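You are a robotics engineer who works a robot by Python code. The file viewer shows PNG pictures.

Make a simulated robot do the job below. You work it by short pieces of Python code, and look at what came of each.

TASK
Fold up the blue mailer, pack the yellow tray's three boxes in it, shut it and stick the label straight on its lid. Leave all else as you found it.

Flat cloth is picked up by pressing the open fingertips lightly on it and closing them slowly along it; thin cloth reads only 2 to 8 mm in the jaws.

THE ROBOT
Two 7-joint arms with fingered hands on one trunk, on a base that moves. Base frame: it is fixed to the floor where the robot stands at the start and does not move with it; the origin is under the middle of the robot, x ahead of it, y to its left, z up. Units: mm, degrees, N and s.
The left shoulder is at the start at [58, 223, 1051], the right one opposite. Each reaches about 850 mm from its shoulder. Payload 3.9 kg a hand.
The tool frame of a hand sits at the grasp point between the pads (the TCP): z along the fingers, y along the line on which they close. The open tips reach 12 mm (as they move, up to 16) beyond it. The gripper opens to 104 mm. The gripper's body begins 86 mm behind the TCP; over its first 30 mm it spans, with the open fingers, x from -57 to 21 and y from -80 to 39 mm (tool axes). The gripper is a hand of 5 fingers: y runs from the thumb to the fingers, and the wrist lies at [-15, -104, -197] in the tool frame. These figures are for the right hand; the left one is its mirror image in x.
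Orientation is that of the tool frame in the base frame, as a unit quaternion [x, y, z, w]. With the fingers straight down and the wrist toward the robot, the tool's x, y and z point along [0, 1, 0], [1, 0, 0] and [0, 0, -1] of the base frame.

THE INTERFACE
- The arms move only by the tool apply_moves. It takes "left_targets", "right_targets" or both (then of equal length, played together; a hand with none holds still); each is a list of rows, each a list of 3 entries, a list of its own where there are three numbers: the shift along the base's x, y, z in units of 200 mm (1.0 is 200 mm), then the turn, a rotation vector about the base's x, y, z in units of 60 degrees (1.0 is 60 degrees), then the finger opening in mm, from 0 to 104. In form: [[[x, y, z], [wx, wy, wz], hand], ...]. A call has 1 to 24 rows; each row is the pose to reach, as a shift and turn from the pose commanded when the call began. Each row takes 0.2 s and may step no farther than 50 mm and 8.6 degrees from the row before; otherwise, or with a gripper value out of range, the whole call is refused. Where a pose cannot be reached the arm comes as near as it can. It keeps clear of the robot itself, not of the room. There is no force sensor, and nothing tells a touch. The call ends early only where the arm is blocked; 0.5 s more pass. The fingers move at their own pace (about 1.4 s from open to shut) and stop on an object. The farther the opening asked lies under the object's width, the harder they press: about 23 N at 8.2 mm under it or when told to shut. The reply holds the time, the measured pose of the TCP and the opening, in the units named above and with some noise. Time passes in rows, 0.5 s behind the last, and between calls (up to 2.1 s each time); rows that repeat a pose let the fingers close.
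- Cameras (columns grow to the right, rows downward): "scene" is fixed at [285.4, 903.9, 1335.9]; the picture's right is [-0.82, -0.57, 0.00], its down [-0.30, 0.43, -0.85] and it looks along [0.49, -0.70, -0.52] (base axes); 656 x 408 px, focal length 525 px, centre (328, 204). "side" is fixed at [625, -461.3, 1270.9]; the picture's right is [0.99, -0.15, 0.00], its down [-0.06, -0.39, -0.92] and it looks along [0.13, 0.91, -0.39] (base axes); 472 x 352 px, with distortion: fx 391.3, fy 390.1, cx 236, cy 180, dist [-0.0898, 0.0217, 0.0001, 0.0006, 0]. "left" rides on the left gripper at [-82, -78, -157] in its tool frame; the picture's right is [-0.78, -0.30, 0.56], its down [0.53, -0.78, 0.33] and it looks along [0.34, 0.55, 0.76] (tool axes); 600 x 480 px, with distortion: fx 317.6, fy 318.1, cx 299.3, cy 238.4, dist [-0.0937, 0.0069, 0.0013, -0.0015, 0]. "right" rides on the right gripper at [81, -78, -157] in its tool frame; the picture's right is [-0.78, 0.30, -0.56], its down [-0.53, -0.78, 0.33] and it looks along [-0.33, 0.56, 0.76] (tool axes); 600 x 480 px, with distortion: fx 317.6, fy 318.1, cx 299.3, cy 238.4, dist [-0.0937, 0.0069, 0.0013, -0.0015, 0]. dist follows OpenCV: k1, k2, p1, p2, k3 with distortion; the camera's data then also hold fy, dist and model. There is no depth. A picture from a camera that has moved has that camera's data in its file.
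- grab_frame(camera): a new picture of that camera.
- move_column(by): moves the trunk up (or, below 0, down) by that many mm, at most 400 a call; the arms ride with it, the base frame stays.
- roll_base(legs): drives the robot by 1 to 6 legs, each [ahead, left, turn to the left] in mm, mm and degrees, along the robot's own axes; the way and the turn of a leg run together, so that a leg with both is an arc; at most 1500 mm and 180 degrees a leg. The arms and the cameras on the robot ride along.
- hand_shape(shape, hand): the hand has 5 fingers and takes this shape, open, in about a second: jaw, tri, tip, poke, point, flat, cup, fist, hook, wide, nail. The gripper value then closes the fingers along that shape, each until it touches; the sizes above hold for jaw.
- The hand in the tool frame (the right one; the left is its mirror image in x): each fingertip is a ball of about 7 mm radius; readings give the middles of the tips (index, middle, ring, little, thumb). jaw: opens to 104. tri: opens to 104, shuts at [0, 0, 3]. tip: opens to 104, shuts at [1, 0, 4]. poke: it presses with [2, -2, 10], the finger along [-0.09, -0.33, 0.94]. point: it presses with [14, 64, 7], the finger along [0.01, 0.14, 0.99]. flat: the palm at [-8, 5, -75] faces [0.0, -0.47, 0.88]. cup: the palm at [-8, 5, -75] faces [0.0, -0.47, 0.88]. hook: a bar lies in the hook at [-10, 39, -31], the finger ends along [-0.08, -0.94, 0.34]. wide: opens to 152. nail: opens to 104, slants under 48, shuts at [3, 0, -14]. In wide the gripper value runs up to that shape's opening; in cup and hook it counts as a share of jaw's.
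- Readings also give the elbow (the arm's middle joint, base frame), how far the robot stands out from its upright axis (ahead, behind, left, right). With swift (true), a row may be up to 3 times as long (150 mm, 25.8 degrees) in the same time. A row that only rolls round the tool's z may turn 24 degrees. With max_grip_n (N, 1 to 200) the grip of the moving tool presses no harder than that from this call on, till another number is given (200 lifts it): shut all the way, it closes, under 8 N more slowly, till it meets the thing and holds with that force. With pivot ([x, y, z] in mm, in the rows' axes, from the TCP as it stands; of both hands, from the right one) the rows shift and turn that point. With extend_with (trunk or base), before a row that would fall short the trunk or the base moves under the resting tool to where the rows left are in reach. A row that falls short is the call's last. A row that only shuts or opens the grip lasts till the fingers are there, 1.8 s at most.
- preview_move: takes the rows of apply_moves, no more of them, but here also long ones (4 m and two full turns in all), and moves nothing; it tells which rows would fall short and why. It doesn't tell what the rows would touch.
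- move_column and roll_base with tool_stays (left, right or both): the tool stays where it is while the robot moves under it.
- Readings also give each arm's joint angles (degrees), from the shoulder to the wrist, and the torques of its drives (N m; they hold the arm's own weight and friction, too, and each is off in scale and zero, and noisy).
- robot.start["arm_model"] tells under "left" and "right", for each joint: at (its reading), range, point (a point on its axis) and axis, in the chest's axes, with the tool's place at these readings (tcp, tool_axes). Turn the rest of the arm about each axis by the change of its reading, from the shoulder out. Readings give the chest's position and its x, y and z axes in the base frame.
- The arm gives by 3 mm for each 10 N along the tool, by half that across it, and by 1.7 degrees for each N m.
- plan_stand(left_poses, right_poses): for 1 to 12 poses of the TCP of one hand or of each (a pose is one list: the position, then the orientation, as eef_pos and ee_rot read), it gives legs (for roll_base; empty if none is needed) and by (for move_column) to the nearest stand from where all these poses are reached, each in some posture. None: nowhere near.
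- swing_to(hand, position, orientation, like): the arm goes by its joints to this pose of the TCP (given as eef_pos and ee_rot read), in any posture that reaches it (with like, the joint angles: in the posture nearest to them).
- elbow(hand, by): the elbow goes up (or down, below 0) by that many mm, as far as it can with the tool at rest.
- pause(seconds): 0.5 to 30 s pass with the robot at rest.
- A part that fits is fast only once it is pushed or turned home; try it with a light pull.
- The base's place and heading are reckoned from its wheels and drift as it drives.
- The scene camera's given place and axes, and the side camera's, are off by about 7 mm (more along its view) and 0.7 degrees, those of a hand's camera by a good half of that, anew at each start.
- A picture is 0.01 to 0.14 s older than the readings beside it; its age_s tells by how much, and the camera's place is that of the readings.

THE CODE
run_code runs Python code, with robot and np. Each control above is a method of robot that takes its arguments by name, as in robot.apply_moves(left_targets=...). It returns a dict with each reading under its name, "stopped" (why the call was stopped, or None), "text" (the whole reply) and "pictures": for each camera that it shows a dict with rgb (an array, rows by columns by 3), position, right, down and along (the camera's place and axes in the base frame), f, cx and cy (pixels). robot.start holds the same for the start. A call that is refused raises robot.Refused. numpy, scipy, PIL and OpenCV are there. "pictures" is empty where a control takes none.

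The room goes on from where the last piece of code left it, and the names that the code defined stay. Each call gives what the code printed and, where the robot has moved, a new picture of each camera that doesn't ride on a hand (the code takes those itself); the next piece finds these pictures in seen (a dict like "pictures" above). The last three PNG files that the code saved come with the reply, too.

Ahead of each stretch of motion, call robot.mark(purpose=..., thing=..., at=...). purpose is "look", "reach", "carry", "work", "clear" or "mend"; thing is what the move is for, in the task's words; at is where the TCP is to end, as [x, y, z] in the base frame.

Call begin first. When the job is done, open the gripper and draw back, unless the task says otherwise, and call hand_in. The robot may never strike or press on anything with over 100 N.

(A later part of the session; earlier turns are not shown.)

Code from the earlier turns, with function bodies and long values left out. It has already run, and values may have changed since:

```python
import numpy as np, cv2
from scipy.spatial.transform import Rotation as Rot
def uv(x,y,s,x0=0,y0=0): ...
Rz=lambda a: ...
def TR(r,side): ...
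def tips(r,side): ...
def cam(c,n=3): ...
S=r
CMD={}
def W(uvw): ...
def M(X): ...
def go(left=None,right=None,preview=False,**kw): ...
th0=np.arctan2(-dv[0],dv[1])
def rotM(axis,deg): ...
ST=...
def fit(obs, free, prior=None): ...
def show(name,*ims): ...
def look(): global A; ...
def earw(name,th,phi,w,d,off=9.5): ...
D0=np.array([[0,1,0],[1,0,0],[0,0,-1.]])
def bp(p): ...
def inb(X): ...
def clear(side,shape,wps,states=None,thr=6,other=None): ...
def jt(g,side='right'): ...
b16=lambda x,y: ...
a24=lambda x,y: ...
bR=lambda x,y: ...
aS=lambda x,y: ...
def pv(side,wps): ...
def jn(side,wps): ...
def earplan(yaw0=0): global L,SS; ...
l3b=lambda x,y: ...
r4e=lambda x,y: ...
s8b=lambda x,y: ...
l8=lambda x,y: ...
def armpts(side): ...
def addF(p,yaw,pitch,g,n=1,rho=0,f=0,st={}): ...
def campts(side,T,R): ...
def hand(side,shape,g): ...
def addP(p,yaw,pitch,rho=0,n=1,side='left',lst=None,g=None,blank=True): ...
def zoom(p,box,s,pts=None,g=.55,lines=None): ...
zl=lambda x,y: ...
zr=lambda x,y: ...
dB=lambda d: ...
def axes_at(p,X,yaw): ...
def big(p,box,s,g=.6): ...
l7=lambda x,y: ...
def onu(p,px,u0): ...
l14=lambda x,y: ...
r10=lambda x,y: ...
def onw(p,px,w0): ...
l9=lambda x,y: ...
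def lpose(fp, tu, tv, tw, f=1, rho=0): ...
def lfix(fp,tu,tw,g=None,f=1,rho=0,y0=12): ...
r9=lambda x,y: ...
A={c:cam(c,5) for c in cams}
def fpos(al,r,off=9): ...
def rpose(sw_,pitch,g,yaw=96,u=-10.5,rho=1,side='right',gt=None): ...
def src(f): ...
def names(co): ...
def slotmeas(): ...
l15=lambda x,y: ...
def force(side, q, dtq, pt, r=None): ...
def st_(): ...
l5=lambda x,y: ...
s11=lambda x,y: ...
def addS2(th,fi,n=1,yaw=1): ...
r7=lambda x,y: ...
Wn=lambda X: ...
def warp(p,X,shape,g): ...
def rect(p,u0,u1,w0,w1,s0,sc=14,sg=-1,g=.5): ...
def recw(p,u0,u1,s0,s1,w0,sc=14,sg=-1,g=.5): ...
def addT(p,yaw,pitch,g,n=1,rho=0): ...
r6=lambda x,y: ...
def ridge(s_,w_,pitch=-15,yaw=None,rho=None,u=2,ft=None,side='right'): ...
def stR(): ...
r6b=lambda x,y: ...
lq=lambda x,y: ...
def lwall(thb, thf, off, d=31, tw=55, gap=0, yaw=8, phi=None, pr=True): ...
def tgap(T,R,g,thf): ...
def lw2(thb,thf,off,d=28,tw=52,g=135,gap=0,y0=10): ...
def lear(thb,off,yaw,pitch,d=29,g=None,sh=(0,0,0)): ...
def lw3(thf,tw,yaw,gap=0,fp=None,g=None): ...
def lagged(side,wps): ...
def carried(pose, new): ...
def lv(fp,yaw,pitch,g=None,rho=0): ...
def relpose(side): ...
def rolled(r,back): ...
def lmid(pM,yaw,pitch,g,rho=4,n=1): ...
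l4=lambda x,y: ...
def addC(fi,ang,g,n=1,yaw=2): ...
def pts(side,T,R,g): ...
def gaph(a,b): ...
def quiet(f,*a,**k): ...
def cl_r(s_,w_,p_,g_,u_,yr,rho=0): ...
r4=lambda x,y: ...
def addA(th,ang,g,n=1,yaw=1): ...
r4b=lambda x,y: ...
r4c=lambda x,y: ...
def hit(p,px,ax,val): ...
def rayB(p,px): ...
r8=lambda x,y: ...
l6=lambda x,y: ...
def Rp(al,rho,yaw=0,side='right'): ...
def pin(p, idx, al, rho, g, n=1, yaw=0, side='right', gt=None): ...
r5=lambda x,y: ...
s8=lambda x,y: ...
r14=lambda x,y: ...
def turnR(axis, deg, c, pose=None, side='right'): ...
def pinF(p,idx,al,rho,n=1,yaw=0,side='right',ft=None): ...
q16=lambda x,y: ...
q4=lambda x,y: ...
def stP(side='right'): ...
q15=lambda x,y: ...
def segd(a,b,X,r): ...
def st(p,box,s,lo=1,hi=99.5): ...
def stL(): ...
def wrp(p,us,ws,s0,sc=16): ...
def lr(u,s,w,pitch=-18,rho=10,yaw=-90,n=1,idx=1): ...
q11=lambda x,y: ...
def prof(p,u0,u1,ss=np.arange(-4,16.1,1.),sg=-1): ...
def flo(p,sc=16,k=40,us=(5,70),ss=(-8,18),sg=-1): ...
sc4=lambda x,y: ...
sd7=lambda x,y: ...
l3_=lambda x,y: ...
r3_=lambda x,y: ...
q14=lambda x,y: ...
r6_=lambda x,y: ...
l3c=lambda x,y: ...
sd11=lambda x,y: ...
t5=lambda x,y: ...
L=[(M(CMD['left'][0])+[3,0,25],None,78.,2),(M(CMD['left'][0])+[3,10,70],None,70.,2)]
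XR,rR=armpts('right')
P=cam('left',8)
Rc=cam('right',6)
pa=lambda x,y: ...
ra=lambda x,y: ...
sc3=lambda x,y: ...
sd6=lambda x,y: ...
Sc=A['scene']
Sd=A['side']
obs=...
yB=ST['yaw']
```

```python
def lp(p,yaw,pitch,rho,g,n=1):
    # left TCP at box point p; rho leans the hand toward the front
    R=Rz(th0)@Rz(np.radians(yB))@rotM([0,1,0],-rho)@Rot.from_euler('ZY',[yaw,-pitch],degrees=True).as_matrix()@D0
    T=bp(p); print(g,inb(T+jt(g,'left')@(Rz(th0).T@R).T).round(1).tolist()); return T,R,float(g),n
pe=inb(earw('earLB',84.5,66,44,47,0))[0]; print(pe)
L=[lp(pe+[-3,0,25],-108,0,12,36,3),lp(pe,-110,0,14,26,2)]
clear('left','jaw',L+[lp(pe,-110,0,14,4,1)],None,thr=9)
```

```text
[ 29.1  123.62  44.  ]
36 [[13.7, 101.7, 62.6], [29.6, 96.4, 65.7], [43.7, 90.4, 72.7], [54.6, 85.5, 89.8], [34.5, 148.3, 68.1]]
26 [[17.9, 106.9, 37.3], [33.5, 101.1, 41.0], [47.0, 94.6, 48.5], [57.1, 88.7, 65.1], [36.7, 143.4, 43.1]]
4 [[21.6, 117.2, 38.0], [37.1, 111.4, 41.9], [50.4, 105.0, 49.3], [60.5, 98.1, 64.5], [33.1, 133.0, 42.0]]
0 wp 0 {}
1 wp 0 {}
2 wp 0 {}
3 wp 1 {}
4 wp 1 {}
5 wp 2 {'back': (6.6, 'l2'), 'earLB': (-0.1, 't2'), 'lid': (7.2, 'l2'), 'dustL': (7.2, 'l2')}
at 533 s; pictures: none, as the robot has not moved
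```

```python
robot.mark(purpose='reach',thing='blue mailer left rear ear',at=[float(x) for x in W(L[-1][0])])
go(left=L+[(None,None,0.,1)],max_grip_n=20); tqL=np.array(S['left_joint torques'])
T=M(CMD['left'][0]); L=[(T+dB([-5.5,0,-13]),None,0.,4)]
robot.mark(purpose='work',thing='blue mailer back wall: stand it upright',at=[float(x) for x in W(L[-1][0])])
go(left=L); look(); stP(); print(inb(M(tips(S,'left'))).round(1).tolist(),force('left',S['left_joint angles'],np.array(S['left_joint torques'])-tqL,[0,0,3]))
show('l.png',big(A['left'],(200,40,380,190),6,g=.4),big(A['side'],(160,90,310,265),6,g=.6))
```

```text
left tcp [ 99.3  117.35  45.41] err [-0.65 -1.17  1.41] 0.5deg g 0.0 q [  81.   24.  -85.   52.  115.  -74. -100.] tq [20.89, 1.24, 6.07, 0.25, 0.4, 0.55, -0.11]
   tips [[92.0, 114.7, 39.3], [105.7, 106.6, 42.9], [120.0, 98.7, 49.9], [131.7, 93.6, 66.3], [102.9, 122.3, 42.7]]
right tcp [  16.74 -106.43   30.41] err [-0.82  1.9  -0.38] 0.2deg g 9.3 q [ 46.  46. -56. 102.  82. -42. -68.] tq [12.92, 5.04, 6.04, 4.17, 0.19, 0.73, 0.16]
   tips [[13.0, -92.6, 26.5], [26.6, -93.8, 33.9], [39.2, -95.0, 46.9], [46.1, -97.1, 64.9], [20.6, -113.2, 29.8]]
  >> left joints allow a turn about the tool's z of: [50.0, -50.0]
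left tcp [ 92.4  115.33  38.41] err [-2.09 -3.93  7.41] 0.4deg g 0.0 q [  80.   24.  -84.   55.  114.  -72. -100.] tq [14.18, 2.82, 2.06, -1.38, -0.9, 0.71, -0.04]
   tips [[84.4, 111.7, 32.5], [99.3, 104.7, 37.5], [114.1, 97.8, 44.6], [123.6, 92.6, 58.9], [95.5, 121.7, 35.8]]
right tcp [  15.64 -106.44   32.01] err [-1.92  1.9   1.22] 0.2deg g 9.5 q [ 46.  46. -56. 102.  82. -42. -68.] tq [11.45, 6.08, 5.75, 4.02, 0.33, 0.46, 0.24]
   tips [[12.9, -92.3, 28.3], [25.5, -93.8, 35.5], [38.1, -95.0, 48.5], [44.3, -95.5, 66.3], [20.1, -112.1, 32.0]]
  >> left joints allow a turn about the tool's z of: [80.0, -50.0]
[[-28.9, 10.0, 29.3], [-16.2, 10.2, 36.5], [-3.6, 10.7, 49.5], [2.7, 11.1, 67.3], [-19.1, -8.6, 33.0]] [[4.5, 13.5, 4.2], [-10.0, 12.2, 4.4], [-27.6, 12.1, -0.2], [-42.2, 13.9, -11.9], [-3.9, -5.9, 1.4]]
F (array([2.5, 2.9, 1.3]), array([-0.6,  0. ,  0.5, -0.1,  0.2,  0.1, -0. ]))
[[14.6, 114.8, 32.5], [30.3, 109.9, 37.5], [45.9, 105.0, 44.6], [56.0, 101.1, 58.9], [24.2, 126.1, 35.8]] (array([-2.2, -1.2, 12.9]), array([-0.2,  0.3,  0.1, -0. ,  0.2,  0.1,  0.1]))
at 537 s; pictures: scene, side, a.png, b.png, l.png
```

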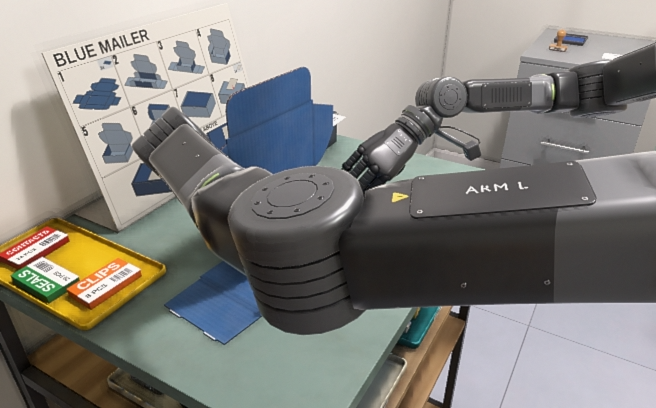

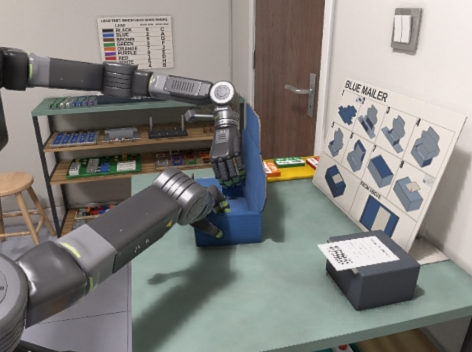

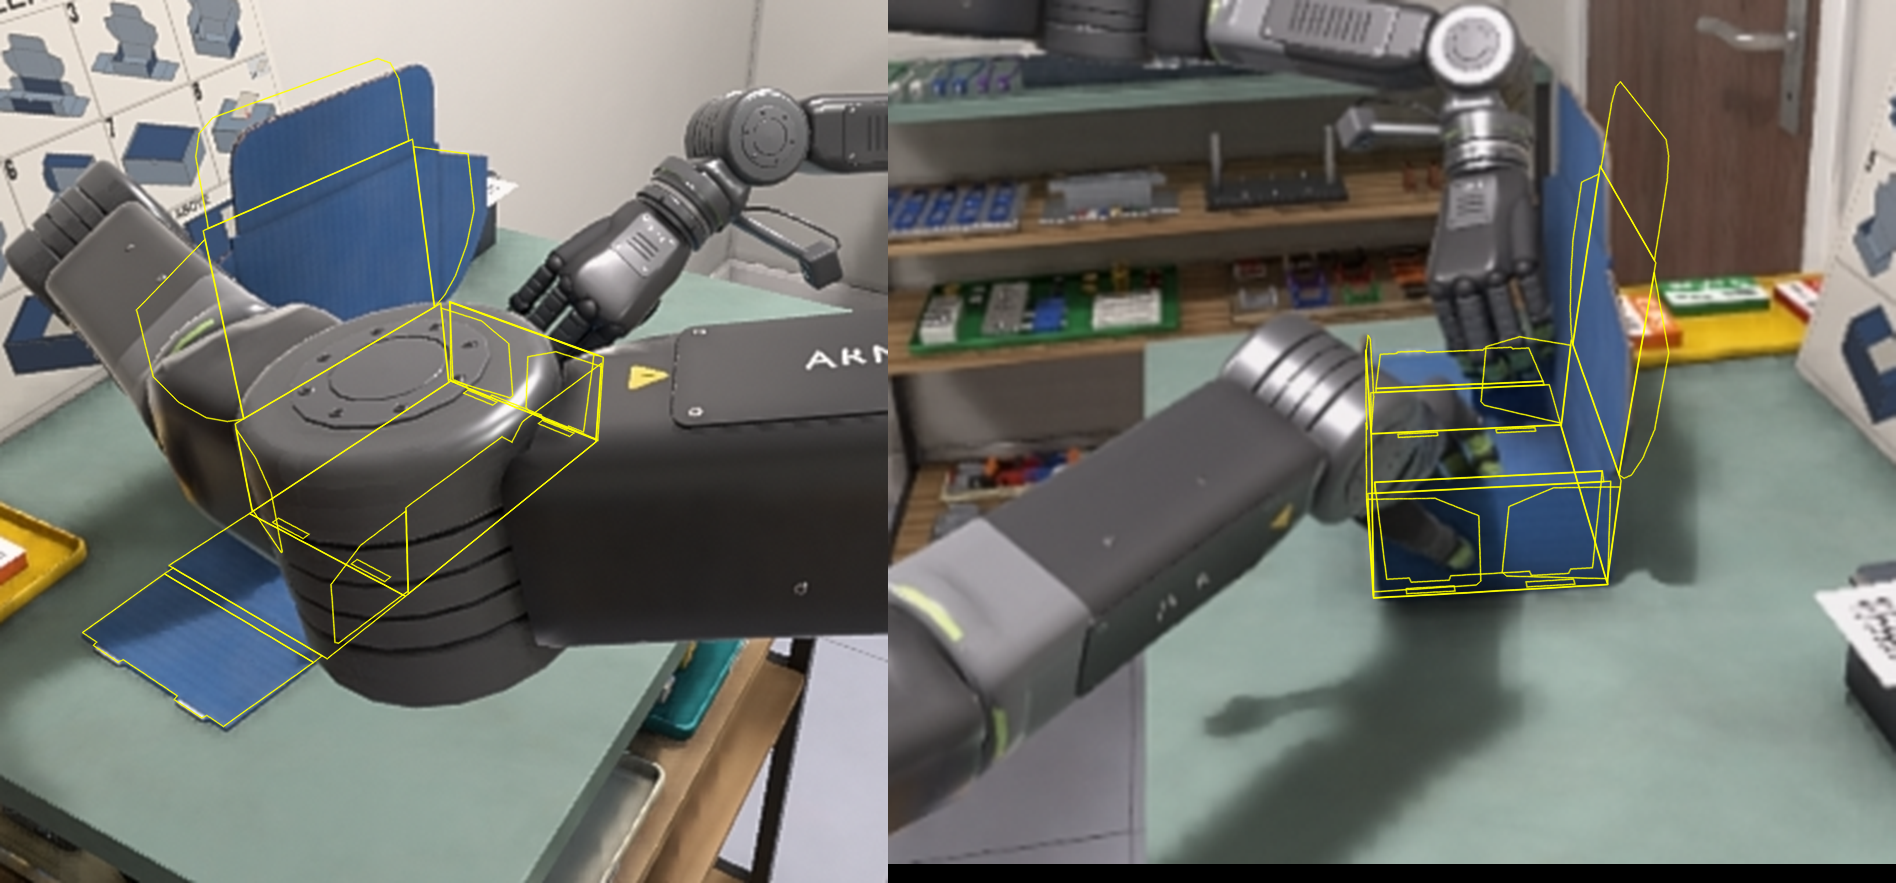

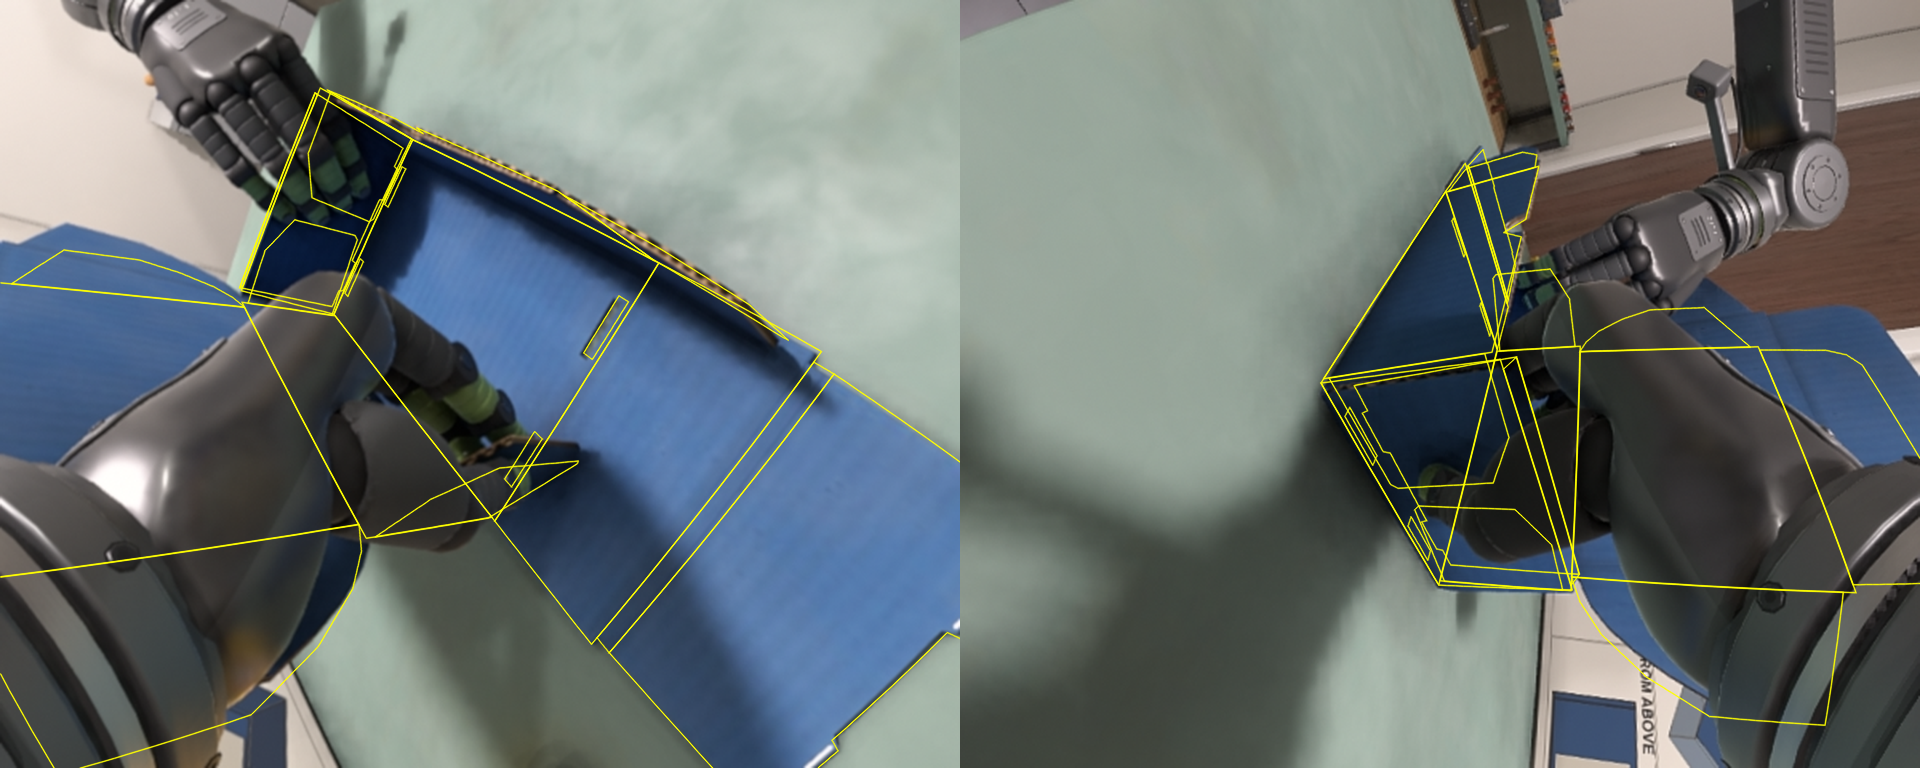

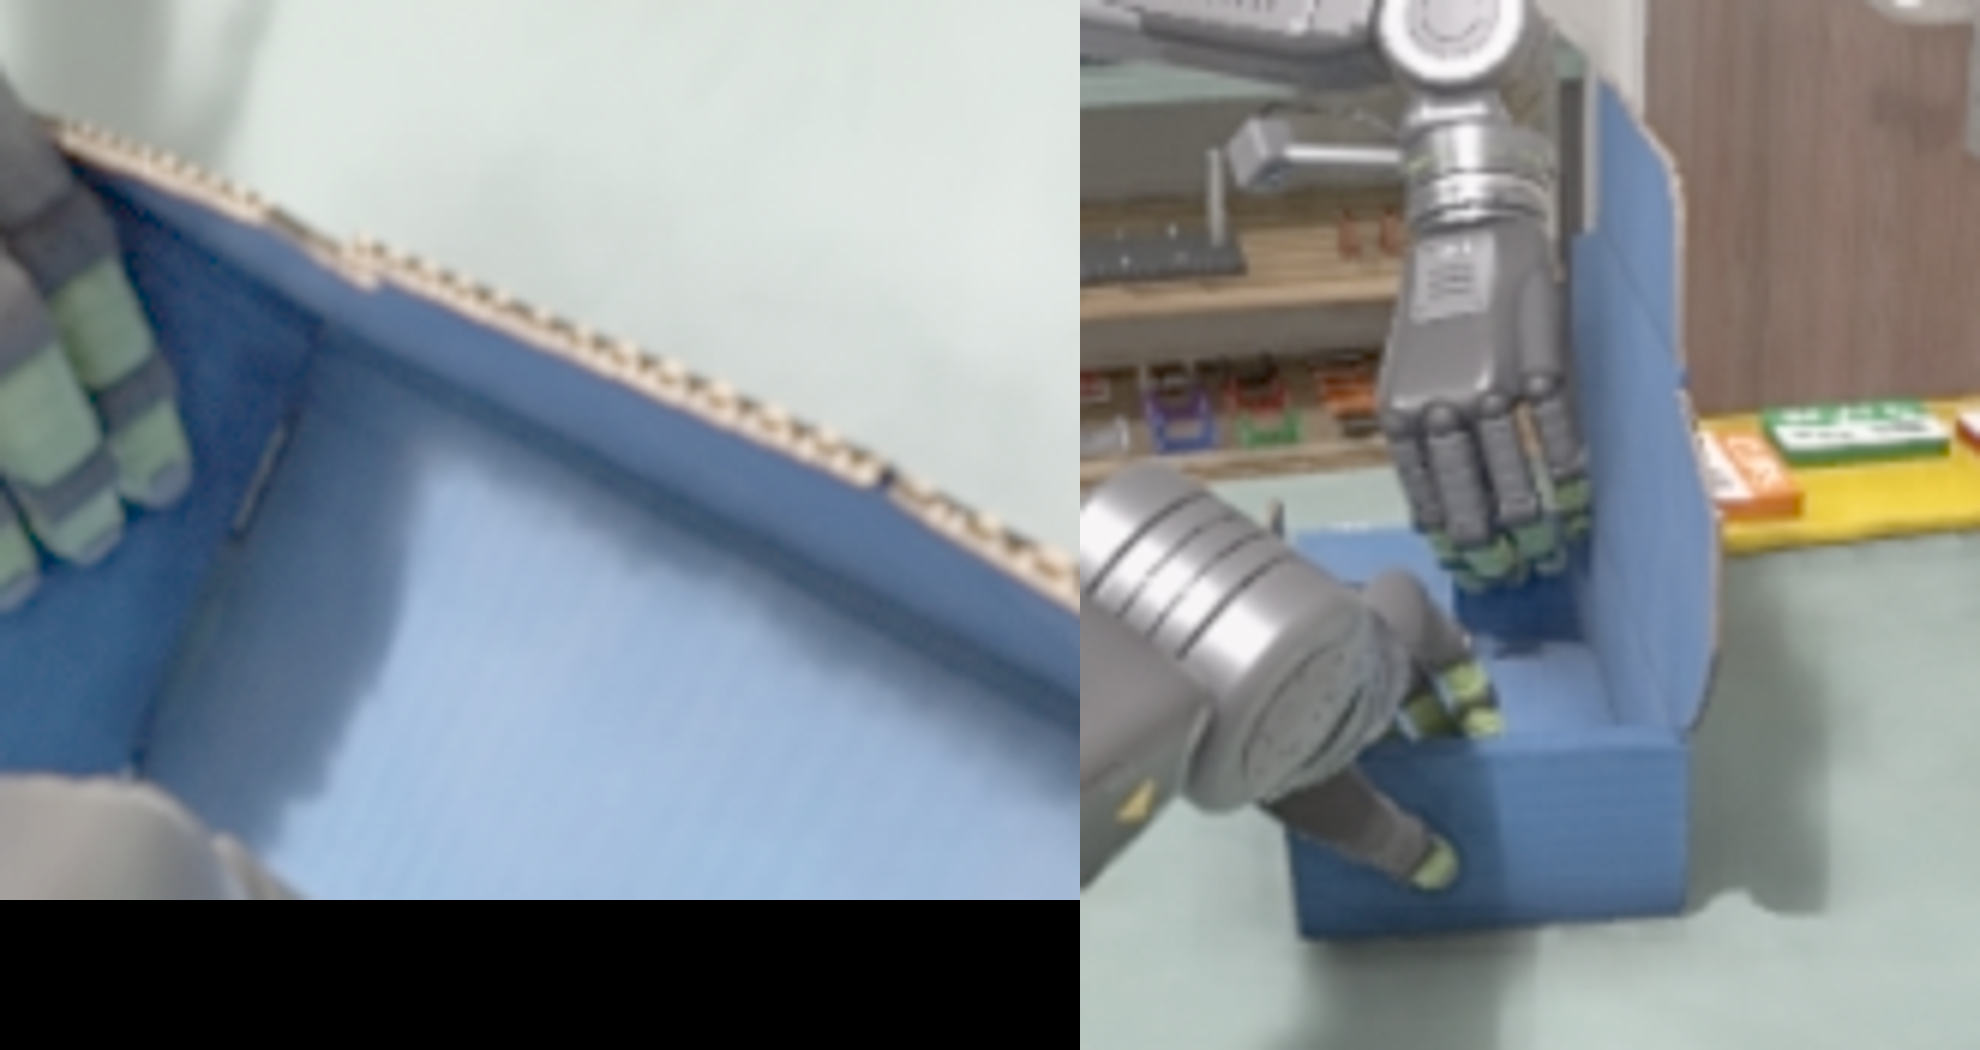

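```python
Sc=A['scene']; Sd=A['side']
obs=[(Sd,np.array(uv(1301-1080,939,6,160,90)),'outR',(-68,-107,-2)),(Sd,np.array(uv(1683-1080,914,6,160,90)),'outR',(68,-107,-2)),(Sd,np.array(uv(1601-1080,82,6,160,90)),'tuck',(326,73)),(Sc,a24(486,157),'dustR',(236,-155.3)),(Sc,a24(83,635),'inL',(60,248)),(Sc,a24(226,730),'inL',(-60,248)),(A['left'],b16(63,224),'dustR',(236,-155.3))]
fit(obs,['u','v','yaw','back']); yB=ST['yaw']; stP()
XR,rR=armpts('right'); cR_,crr=campts('right',M(TR(S,'right')[0]),TR(S,'right')[1]); XR=np.vstack([XR,cR_]); rR=np.r_[rR,crr]
ST['earLB']=72
T=M(CMD['left'][0])
L=[(T+dB([1,0,9]),None,0.,1),(None,None,26.,1),(T+dB([-4,0,45]),None,36.,2),lr(18,110,104,-8,11,-100,n=4)[:2]+(70.,4),lr(31,3,90,-20,8,-92,n=5)[:2]+(100.,5),lr(32,3,81,-20,8,-92,n=2)]
clear('left','jaw',L,None,thr=10,other=(XR,rR))
```

```text
{'u': 56.3, 'v': 0.9, 'yaw': -6.6, 'back': 92.3} res [[-0.2, -0.0], [1.0, -0.3], [1.1, -1.8], [-0.4, 0.6], [-0.3, 0.7], [0.5, -0.6], [2.9, -0.4]]
[[-32.4, 9.4, 29.3], [-19.8, 9.4, 36.5], [-7.1, 9.7, 49.5], [-0.8, 9.9, 67.3], [-23.0, -9.3, 33.0]] [[4.5, 13.5, 4.2], [-10.0, 12.2, 4.4], [-27.6, 12.1, -0.2], [-42.2, 13.9, -11.9], [-3.9, -5.9, 1.4]]
F (array([2.5, 2.9, 1.3]), array([-0.6,  0. ,  0.5, -0.1,  0.2,  0.1, -0. ]))
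[[0.8, 112.2, 101.5], [18.0, 110.0, 104.0], [31.3, 107.0, 110.1], [44.3, 102.0, 131.7], [23.2, 224.9, 122.7]]
[[13.6, 2.6, 88.2], [31.0, 3.0, 90.0], [44.9, 1.3, 95.3], [59.5, -5.2, 115.4], [17.8, 111.9, 129.3]]
[[14.6, 2.6, 79.2], [32.0, 3.0, 81.0], [45.9, 1.3, 86.3], [60.5, -5.2, 106.4], [18.8, 111.9, 120.3]]
0 wp 0 {'back': (1.5, 'l2'), 'lid': (3.3, 'l2'), 'earLB': (-4.6, 'i2'), 'dustL': (3.6, 'l2')}
1 wp 1 {'back': (3.0, 'l2'), 'lid': (4.7, 'l2'), 'earLB': (-0.3, 'i2'), 'dustL': (5.1, 'l2')}
2 wp 2 {'back': (6.7, 'l2'), 'lid': (6.7, 'l2'), 'earLB': (9.4, 'i2'), 'dustL': (8.8, 'palm')}
3 wp 2 {'lid': (9.9, 'l2')}
4 wp 3 {}
5 wp 3 {}
6 wp 3 {}
7 wp 3 {}
8 wp 4 {'lid': (8.8, 'palm'), 'tuck': (8.4, 'palm')}
9 wp 4 {'lid': (6.1, 'palm'), 'tuck': (6.0, 'palm')}
10 wp 4 {'lid': (3.4, 'palm'), 'tuck': (3.4, 'palm')}
11 wp 4 {'lid': (0.9, 'palm'), 'tuck': (1.1, 'palm'), 'dustR': (5.8, 'l2')}
12 wp 4 {'lid': (-1.8, 'palm'), 'tuck': (-0.9, 'palm'), 'dustR': (-1.3, 'l2'), 'spR': (5.6, 'i2'), 'inR': (6.6, 'i2'), 'hand': (8.4, 'i2')}
13 wp 5 {'lid': (-2.3, 'palm'), 'tuck': (-0.4, 'palm'), 'outR': (6.6, 'i2'), 'spR': (1.1, 'i2'), 'inR': (2.2, 'i2'), 'dustR': (-1.7, 'l2'), 'hand': (7.3, 'i2')}
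14 wp 5 {'lid': (-2.7, 'palm'), 'tuck': (0.4, 'palm'), 'outR': (2.6, 'i2'), 'spR': (-3.4, 'i2'), 'inR': (-2.1, 'i2'), 'dustR': (-2.2, 'l2'), 'hand': (5.8, 'i2')}
at 537 s; pictures: none, as the robot has not moved
```

```python
L=[(T+dB([1,2,8]),None,0.,1),(None,None,26.,1),(T+dB([-4,0,45]),None,36.,2),lr(16,108,104,-8,12,-100,n=3)[:2]+(70.,3),lr(29,4,89,-20,11,-92,n=5)[:2]+(100.,5)]
Rr=[(M(CMD['right'][0])+dB([0,1.5,-2]),None,0.,2)]
robot.mark(purpose='reach',thing='blue mailer right side wall (its top)',at=[float(x) for x in W(L[-1][0])])
go(left=L,right=Rr); look(); stP(); tqL=np.array(S['left_joint torques']); stL()
P=cam('left',8)
show('l.png',big(P,(230,110,450,290),5,g=.4),big(A['side'],(160,90,310,265),6,g=.6))
```

```text
[[-1.2, 110.2, 101.2], [16.0, 108.0, 104.0], [29.2, 105.0, 110.3], [41.8, 100.0, 132.1], [20.9, 222.9, 122.8]]
[[11.7, 3.6, 86.3], [29.0, 4.0, 89.0], [42.6, 2.3, 95.0], [56.1, -4.2, 115.8], [13.8, 112.9, 127.6]]
left tcp [ 66.11 -50.23 108.81] err [0.22 0.52 0.2 ] 0.5deg g 91.3 q [ 95.   4. -97.  62.  98. -66. -42.] tq [20.35, 0.36, 6.82, -0.94, 0.2, 0.75, -0.22]
   tips [[57.6, -96.6, 86.3], [74.3, -100.4, 89.2], [89.6, -102.2, 95.6], [100.1, -106.6, 113.3], [70.0, -0.5, 123.2]]
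right tcp [  17.46 -105.09   30.91] err [-0.27  1.76  2.12] 0.2deg g 9.4 q [ 46.  46. -56. 102.  82. -42. -67.] tq [11.75, 4.44, 4.92, 3.8, 0.11, 0.39, 0.23]
   tips [[14.1, -92.4, 27.5], [27.3, -92.5, 34.4], [40.8, -94.7, 45.5], [46.7, -95.7, 65.7], [22.0, -110.7, 30.9]]
  >> left joints allow a turn about the tool's z of: [30.0, -150.0]
  >> right joints allow a turn about the tool's z of: [100.0, -220.0]
[[-31.2, 9.5, 28.5], [-18.1, 11.0, 35.4], [-4.5, 10.3, 46.5], [1.6, 10.0, 66.7], [-21.3, -7.8, 31.9]] [[4.8, 12.2, 3.3], [-10.0, 12.2, 4.4], [-27.3, 10.7, 1.7], [-43.0, 12.4, -12.3], [-3.9, -5.9, 1.4]]
F (array([-0.4, -0.4,  3.8]), array([ 0.1, -0.2,  0.2, -0.1, -0. , -0.2, -0. ]))
L [[12.5, 10.3, 87.3], [29.5, 8.4, 90.2], [44.9, 8.4, 96.6], [55.9, 5.3, 114.3], [13.8, 107.2, 124.2]] [[-5.9, 51.8, 3.7], [11.4, 53.2, 3.6], [27.7, 51.6, 0.5], [41.9, 48.8, -14.8], [-0.5, -51.8, 3.8]]
FL (array([0., 0., 0.]), array([0., 0., 0., 0., 0., 0., 0.]))
at 540 s; pictures: scene, side, a.png, b.png, l.png
```

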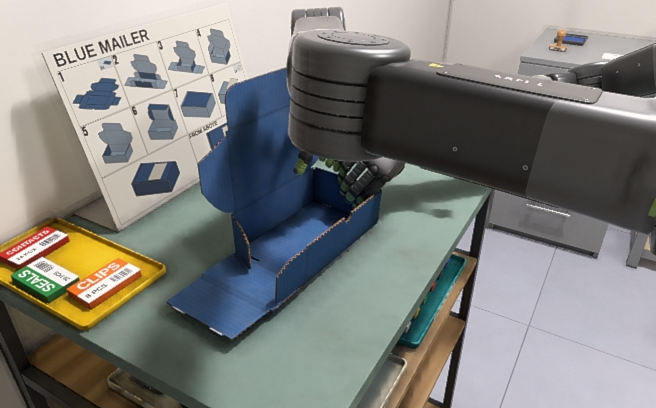

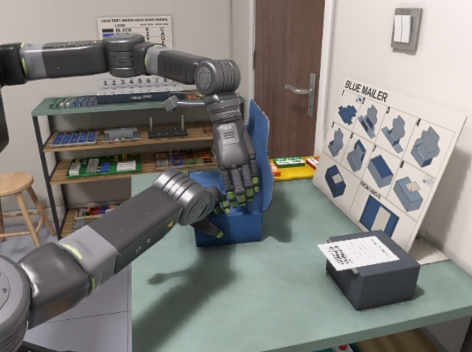

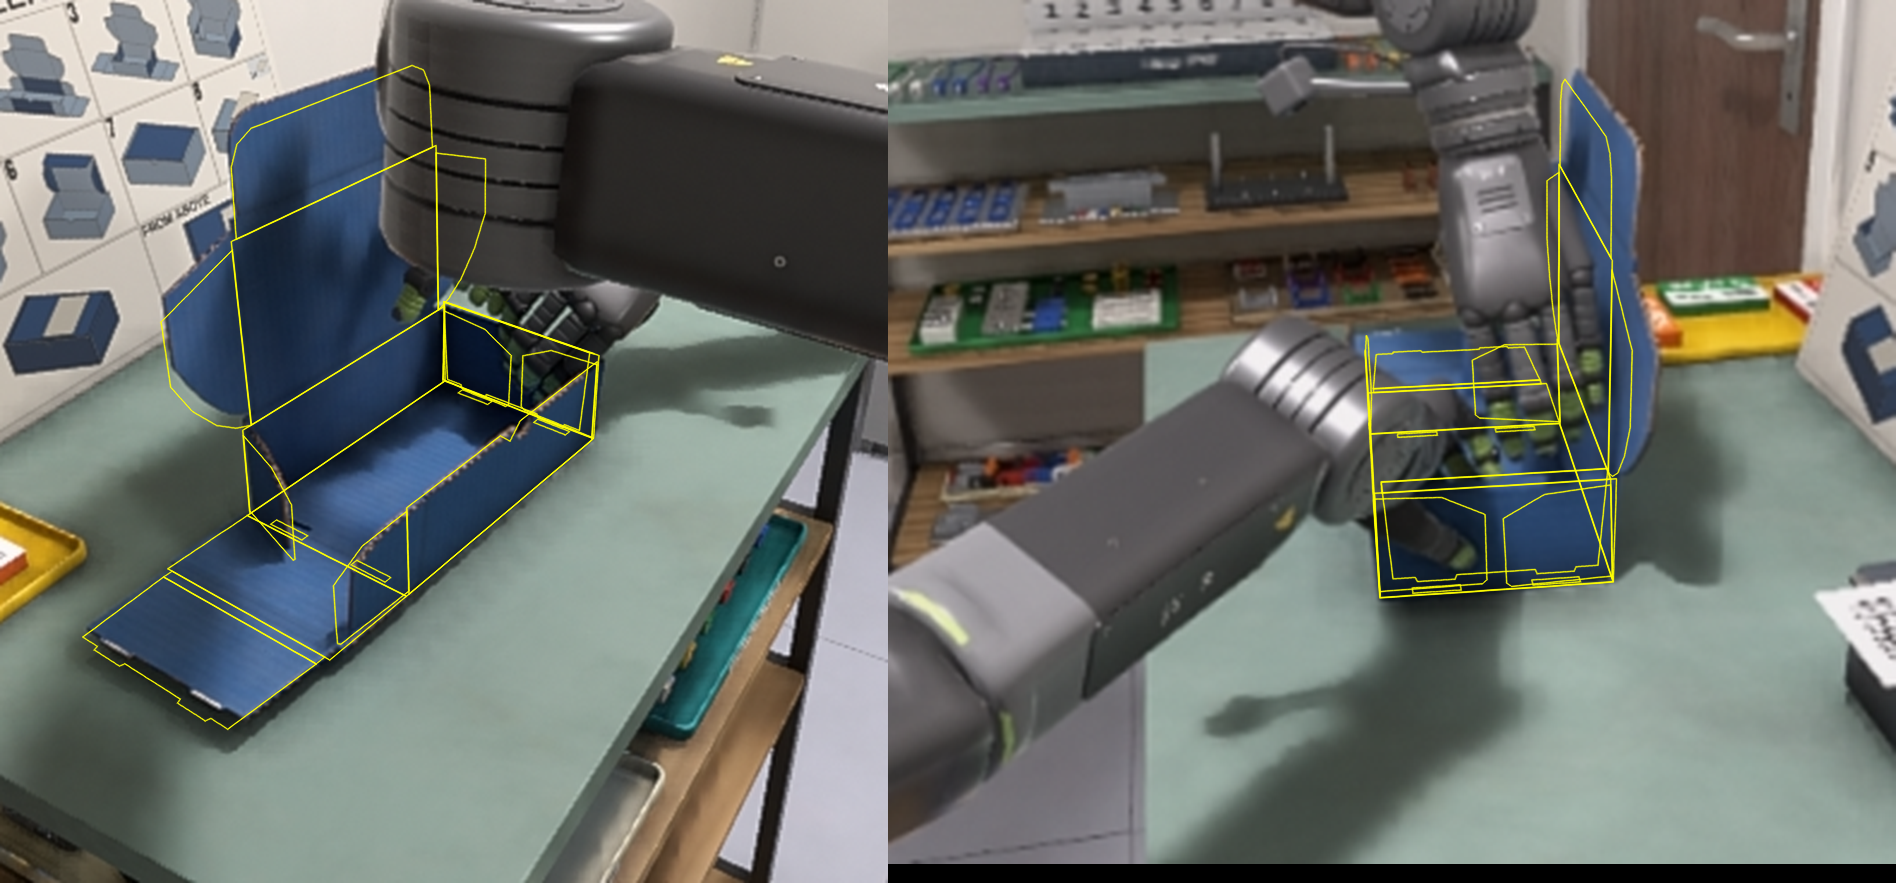

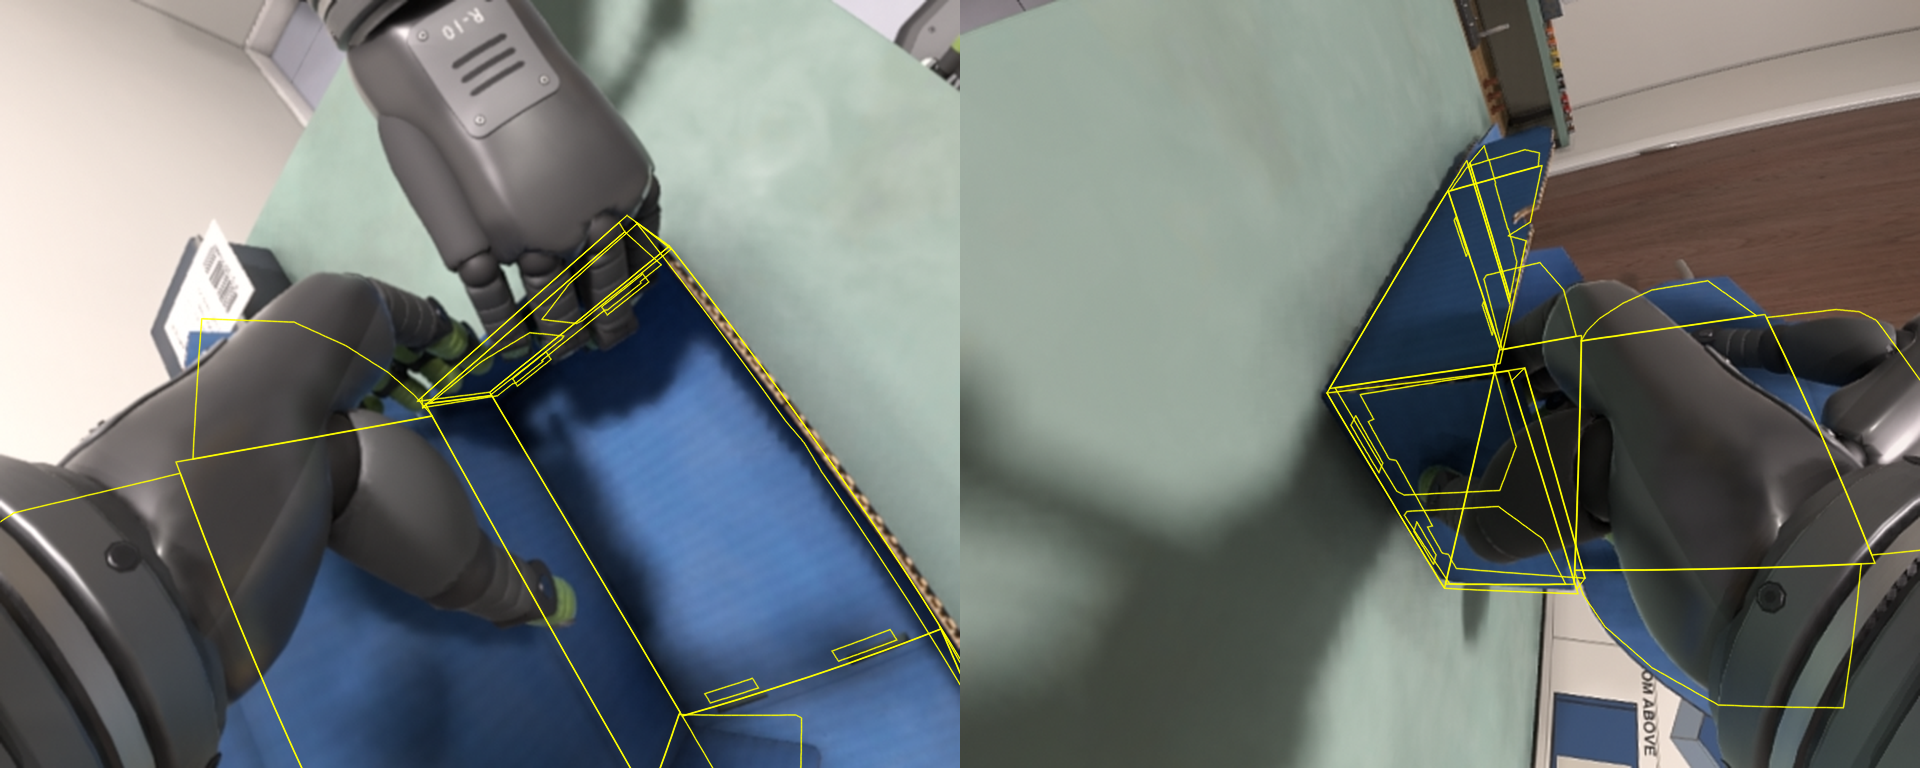

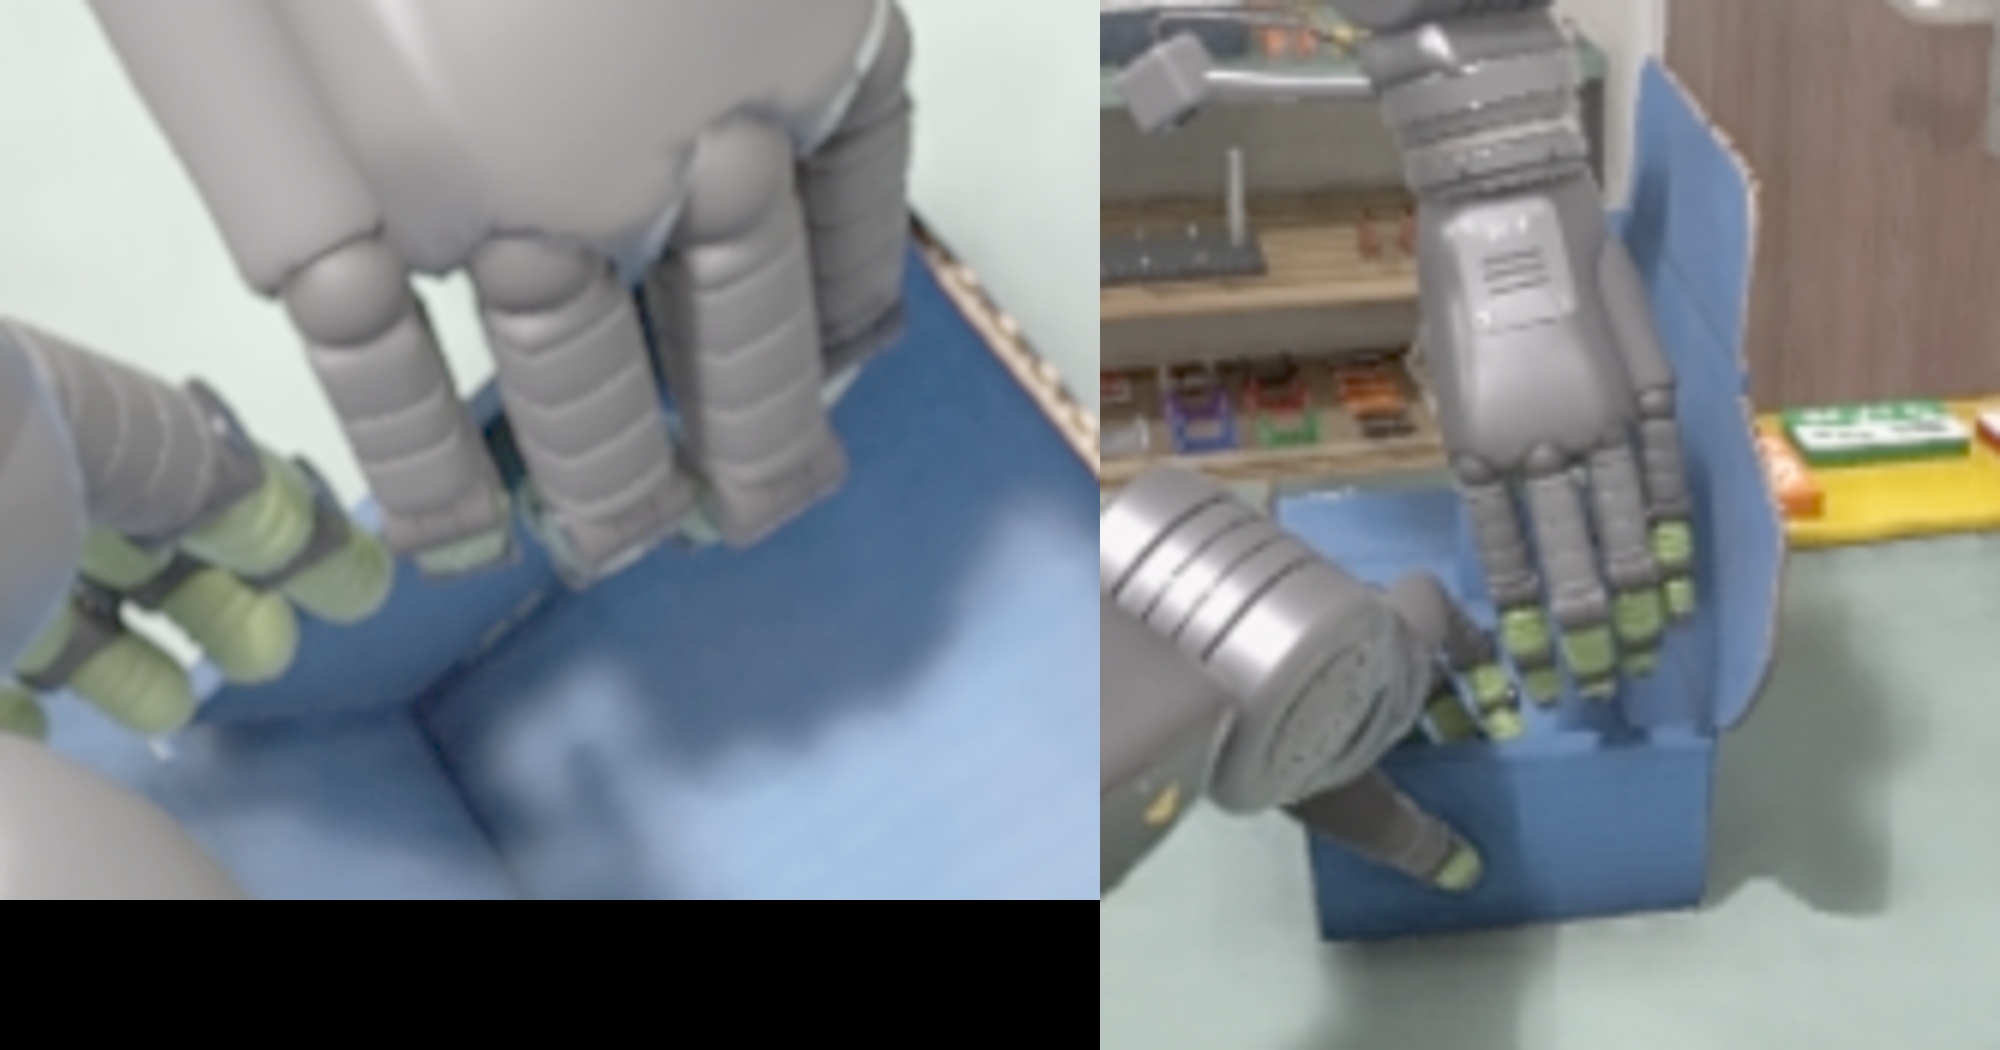

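```python
Sc=cam('scene',6); Sd=cam('side',6); Rc=cam('right',6); P=cam('left',8)
show('a.png',big(Sc,(155,55,405,350),4,g=.7),big(Rc,(210,70,400,390),4,g=.35))
show('b.png',big(P,(90,110,600,480),3,g=.45))
r=robot.preview_move(left_targets=[[[0,0,0],[0,0,0],100.]]); print(r['text'][:600])
```

```text
every row is in reach
left fingertips at the last pose, as now bent (base frame): [[731.0, 229.0, 908.0], [747.0, 226.0, 911.0], [762.0, 225.0, 918.0], [774.0, 223.0, 936.0], [736.0, 331.0, 947.0]]
at 540 s; pictures: scene, side, a.png, b.png
```

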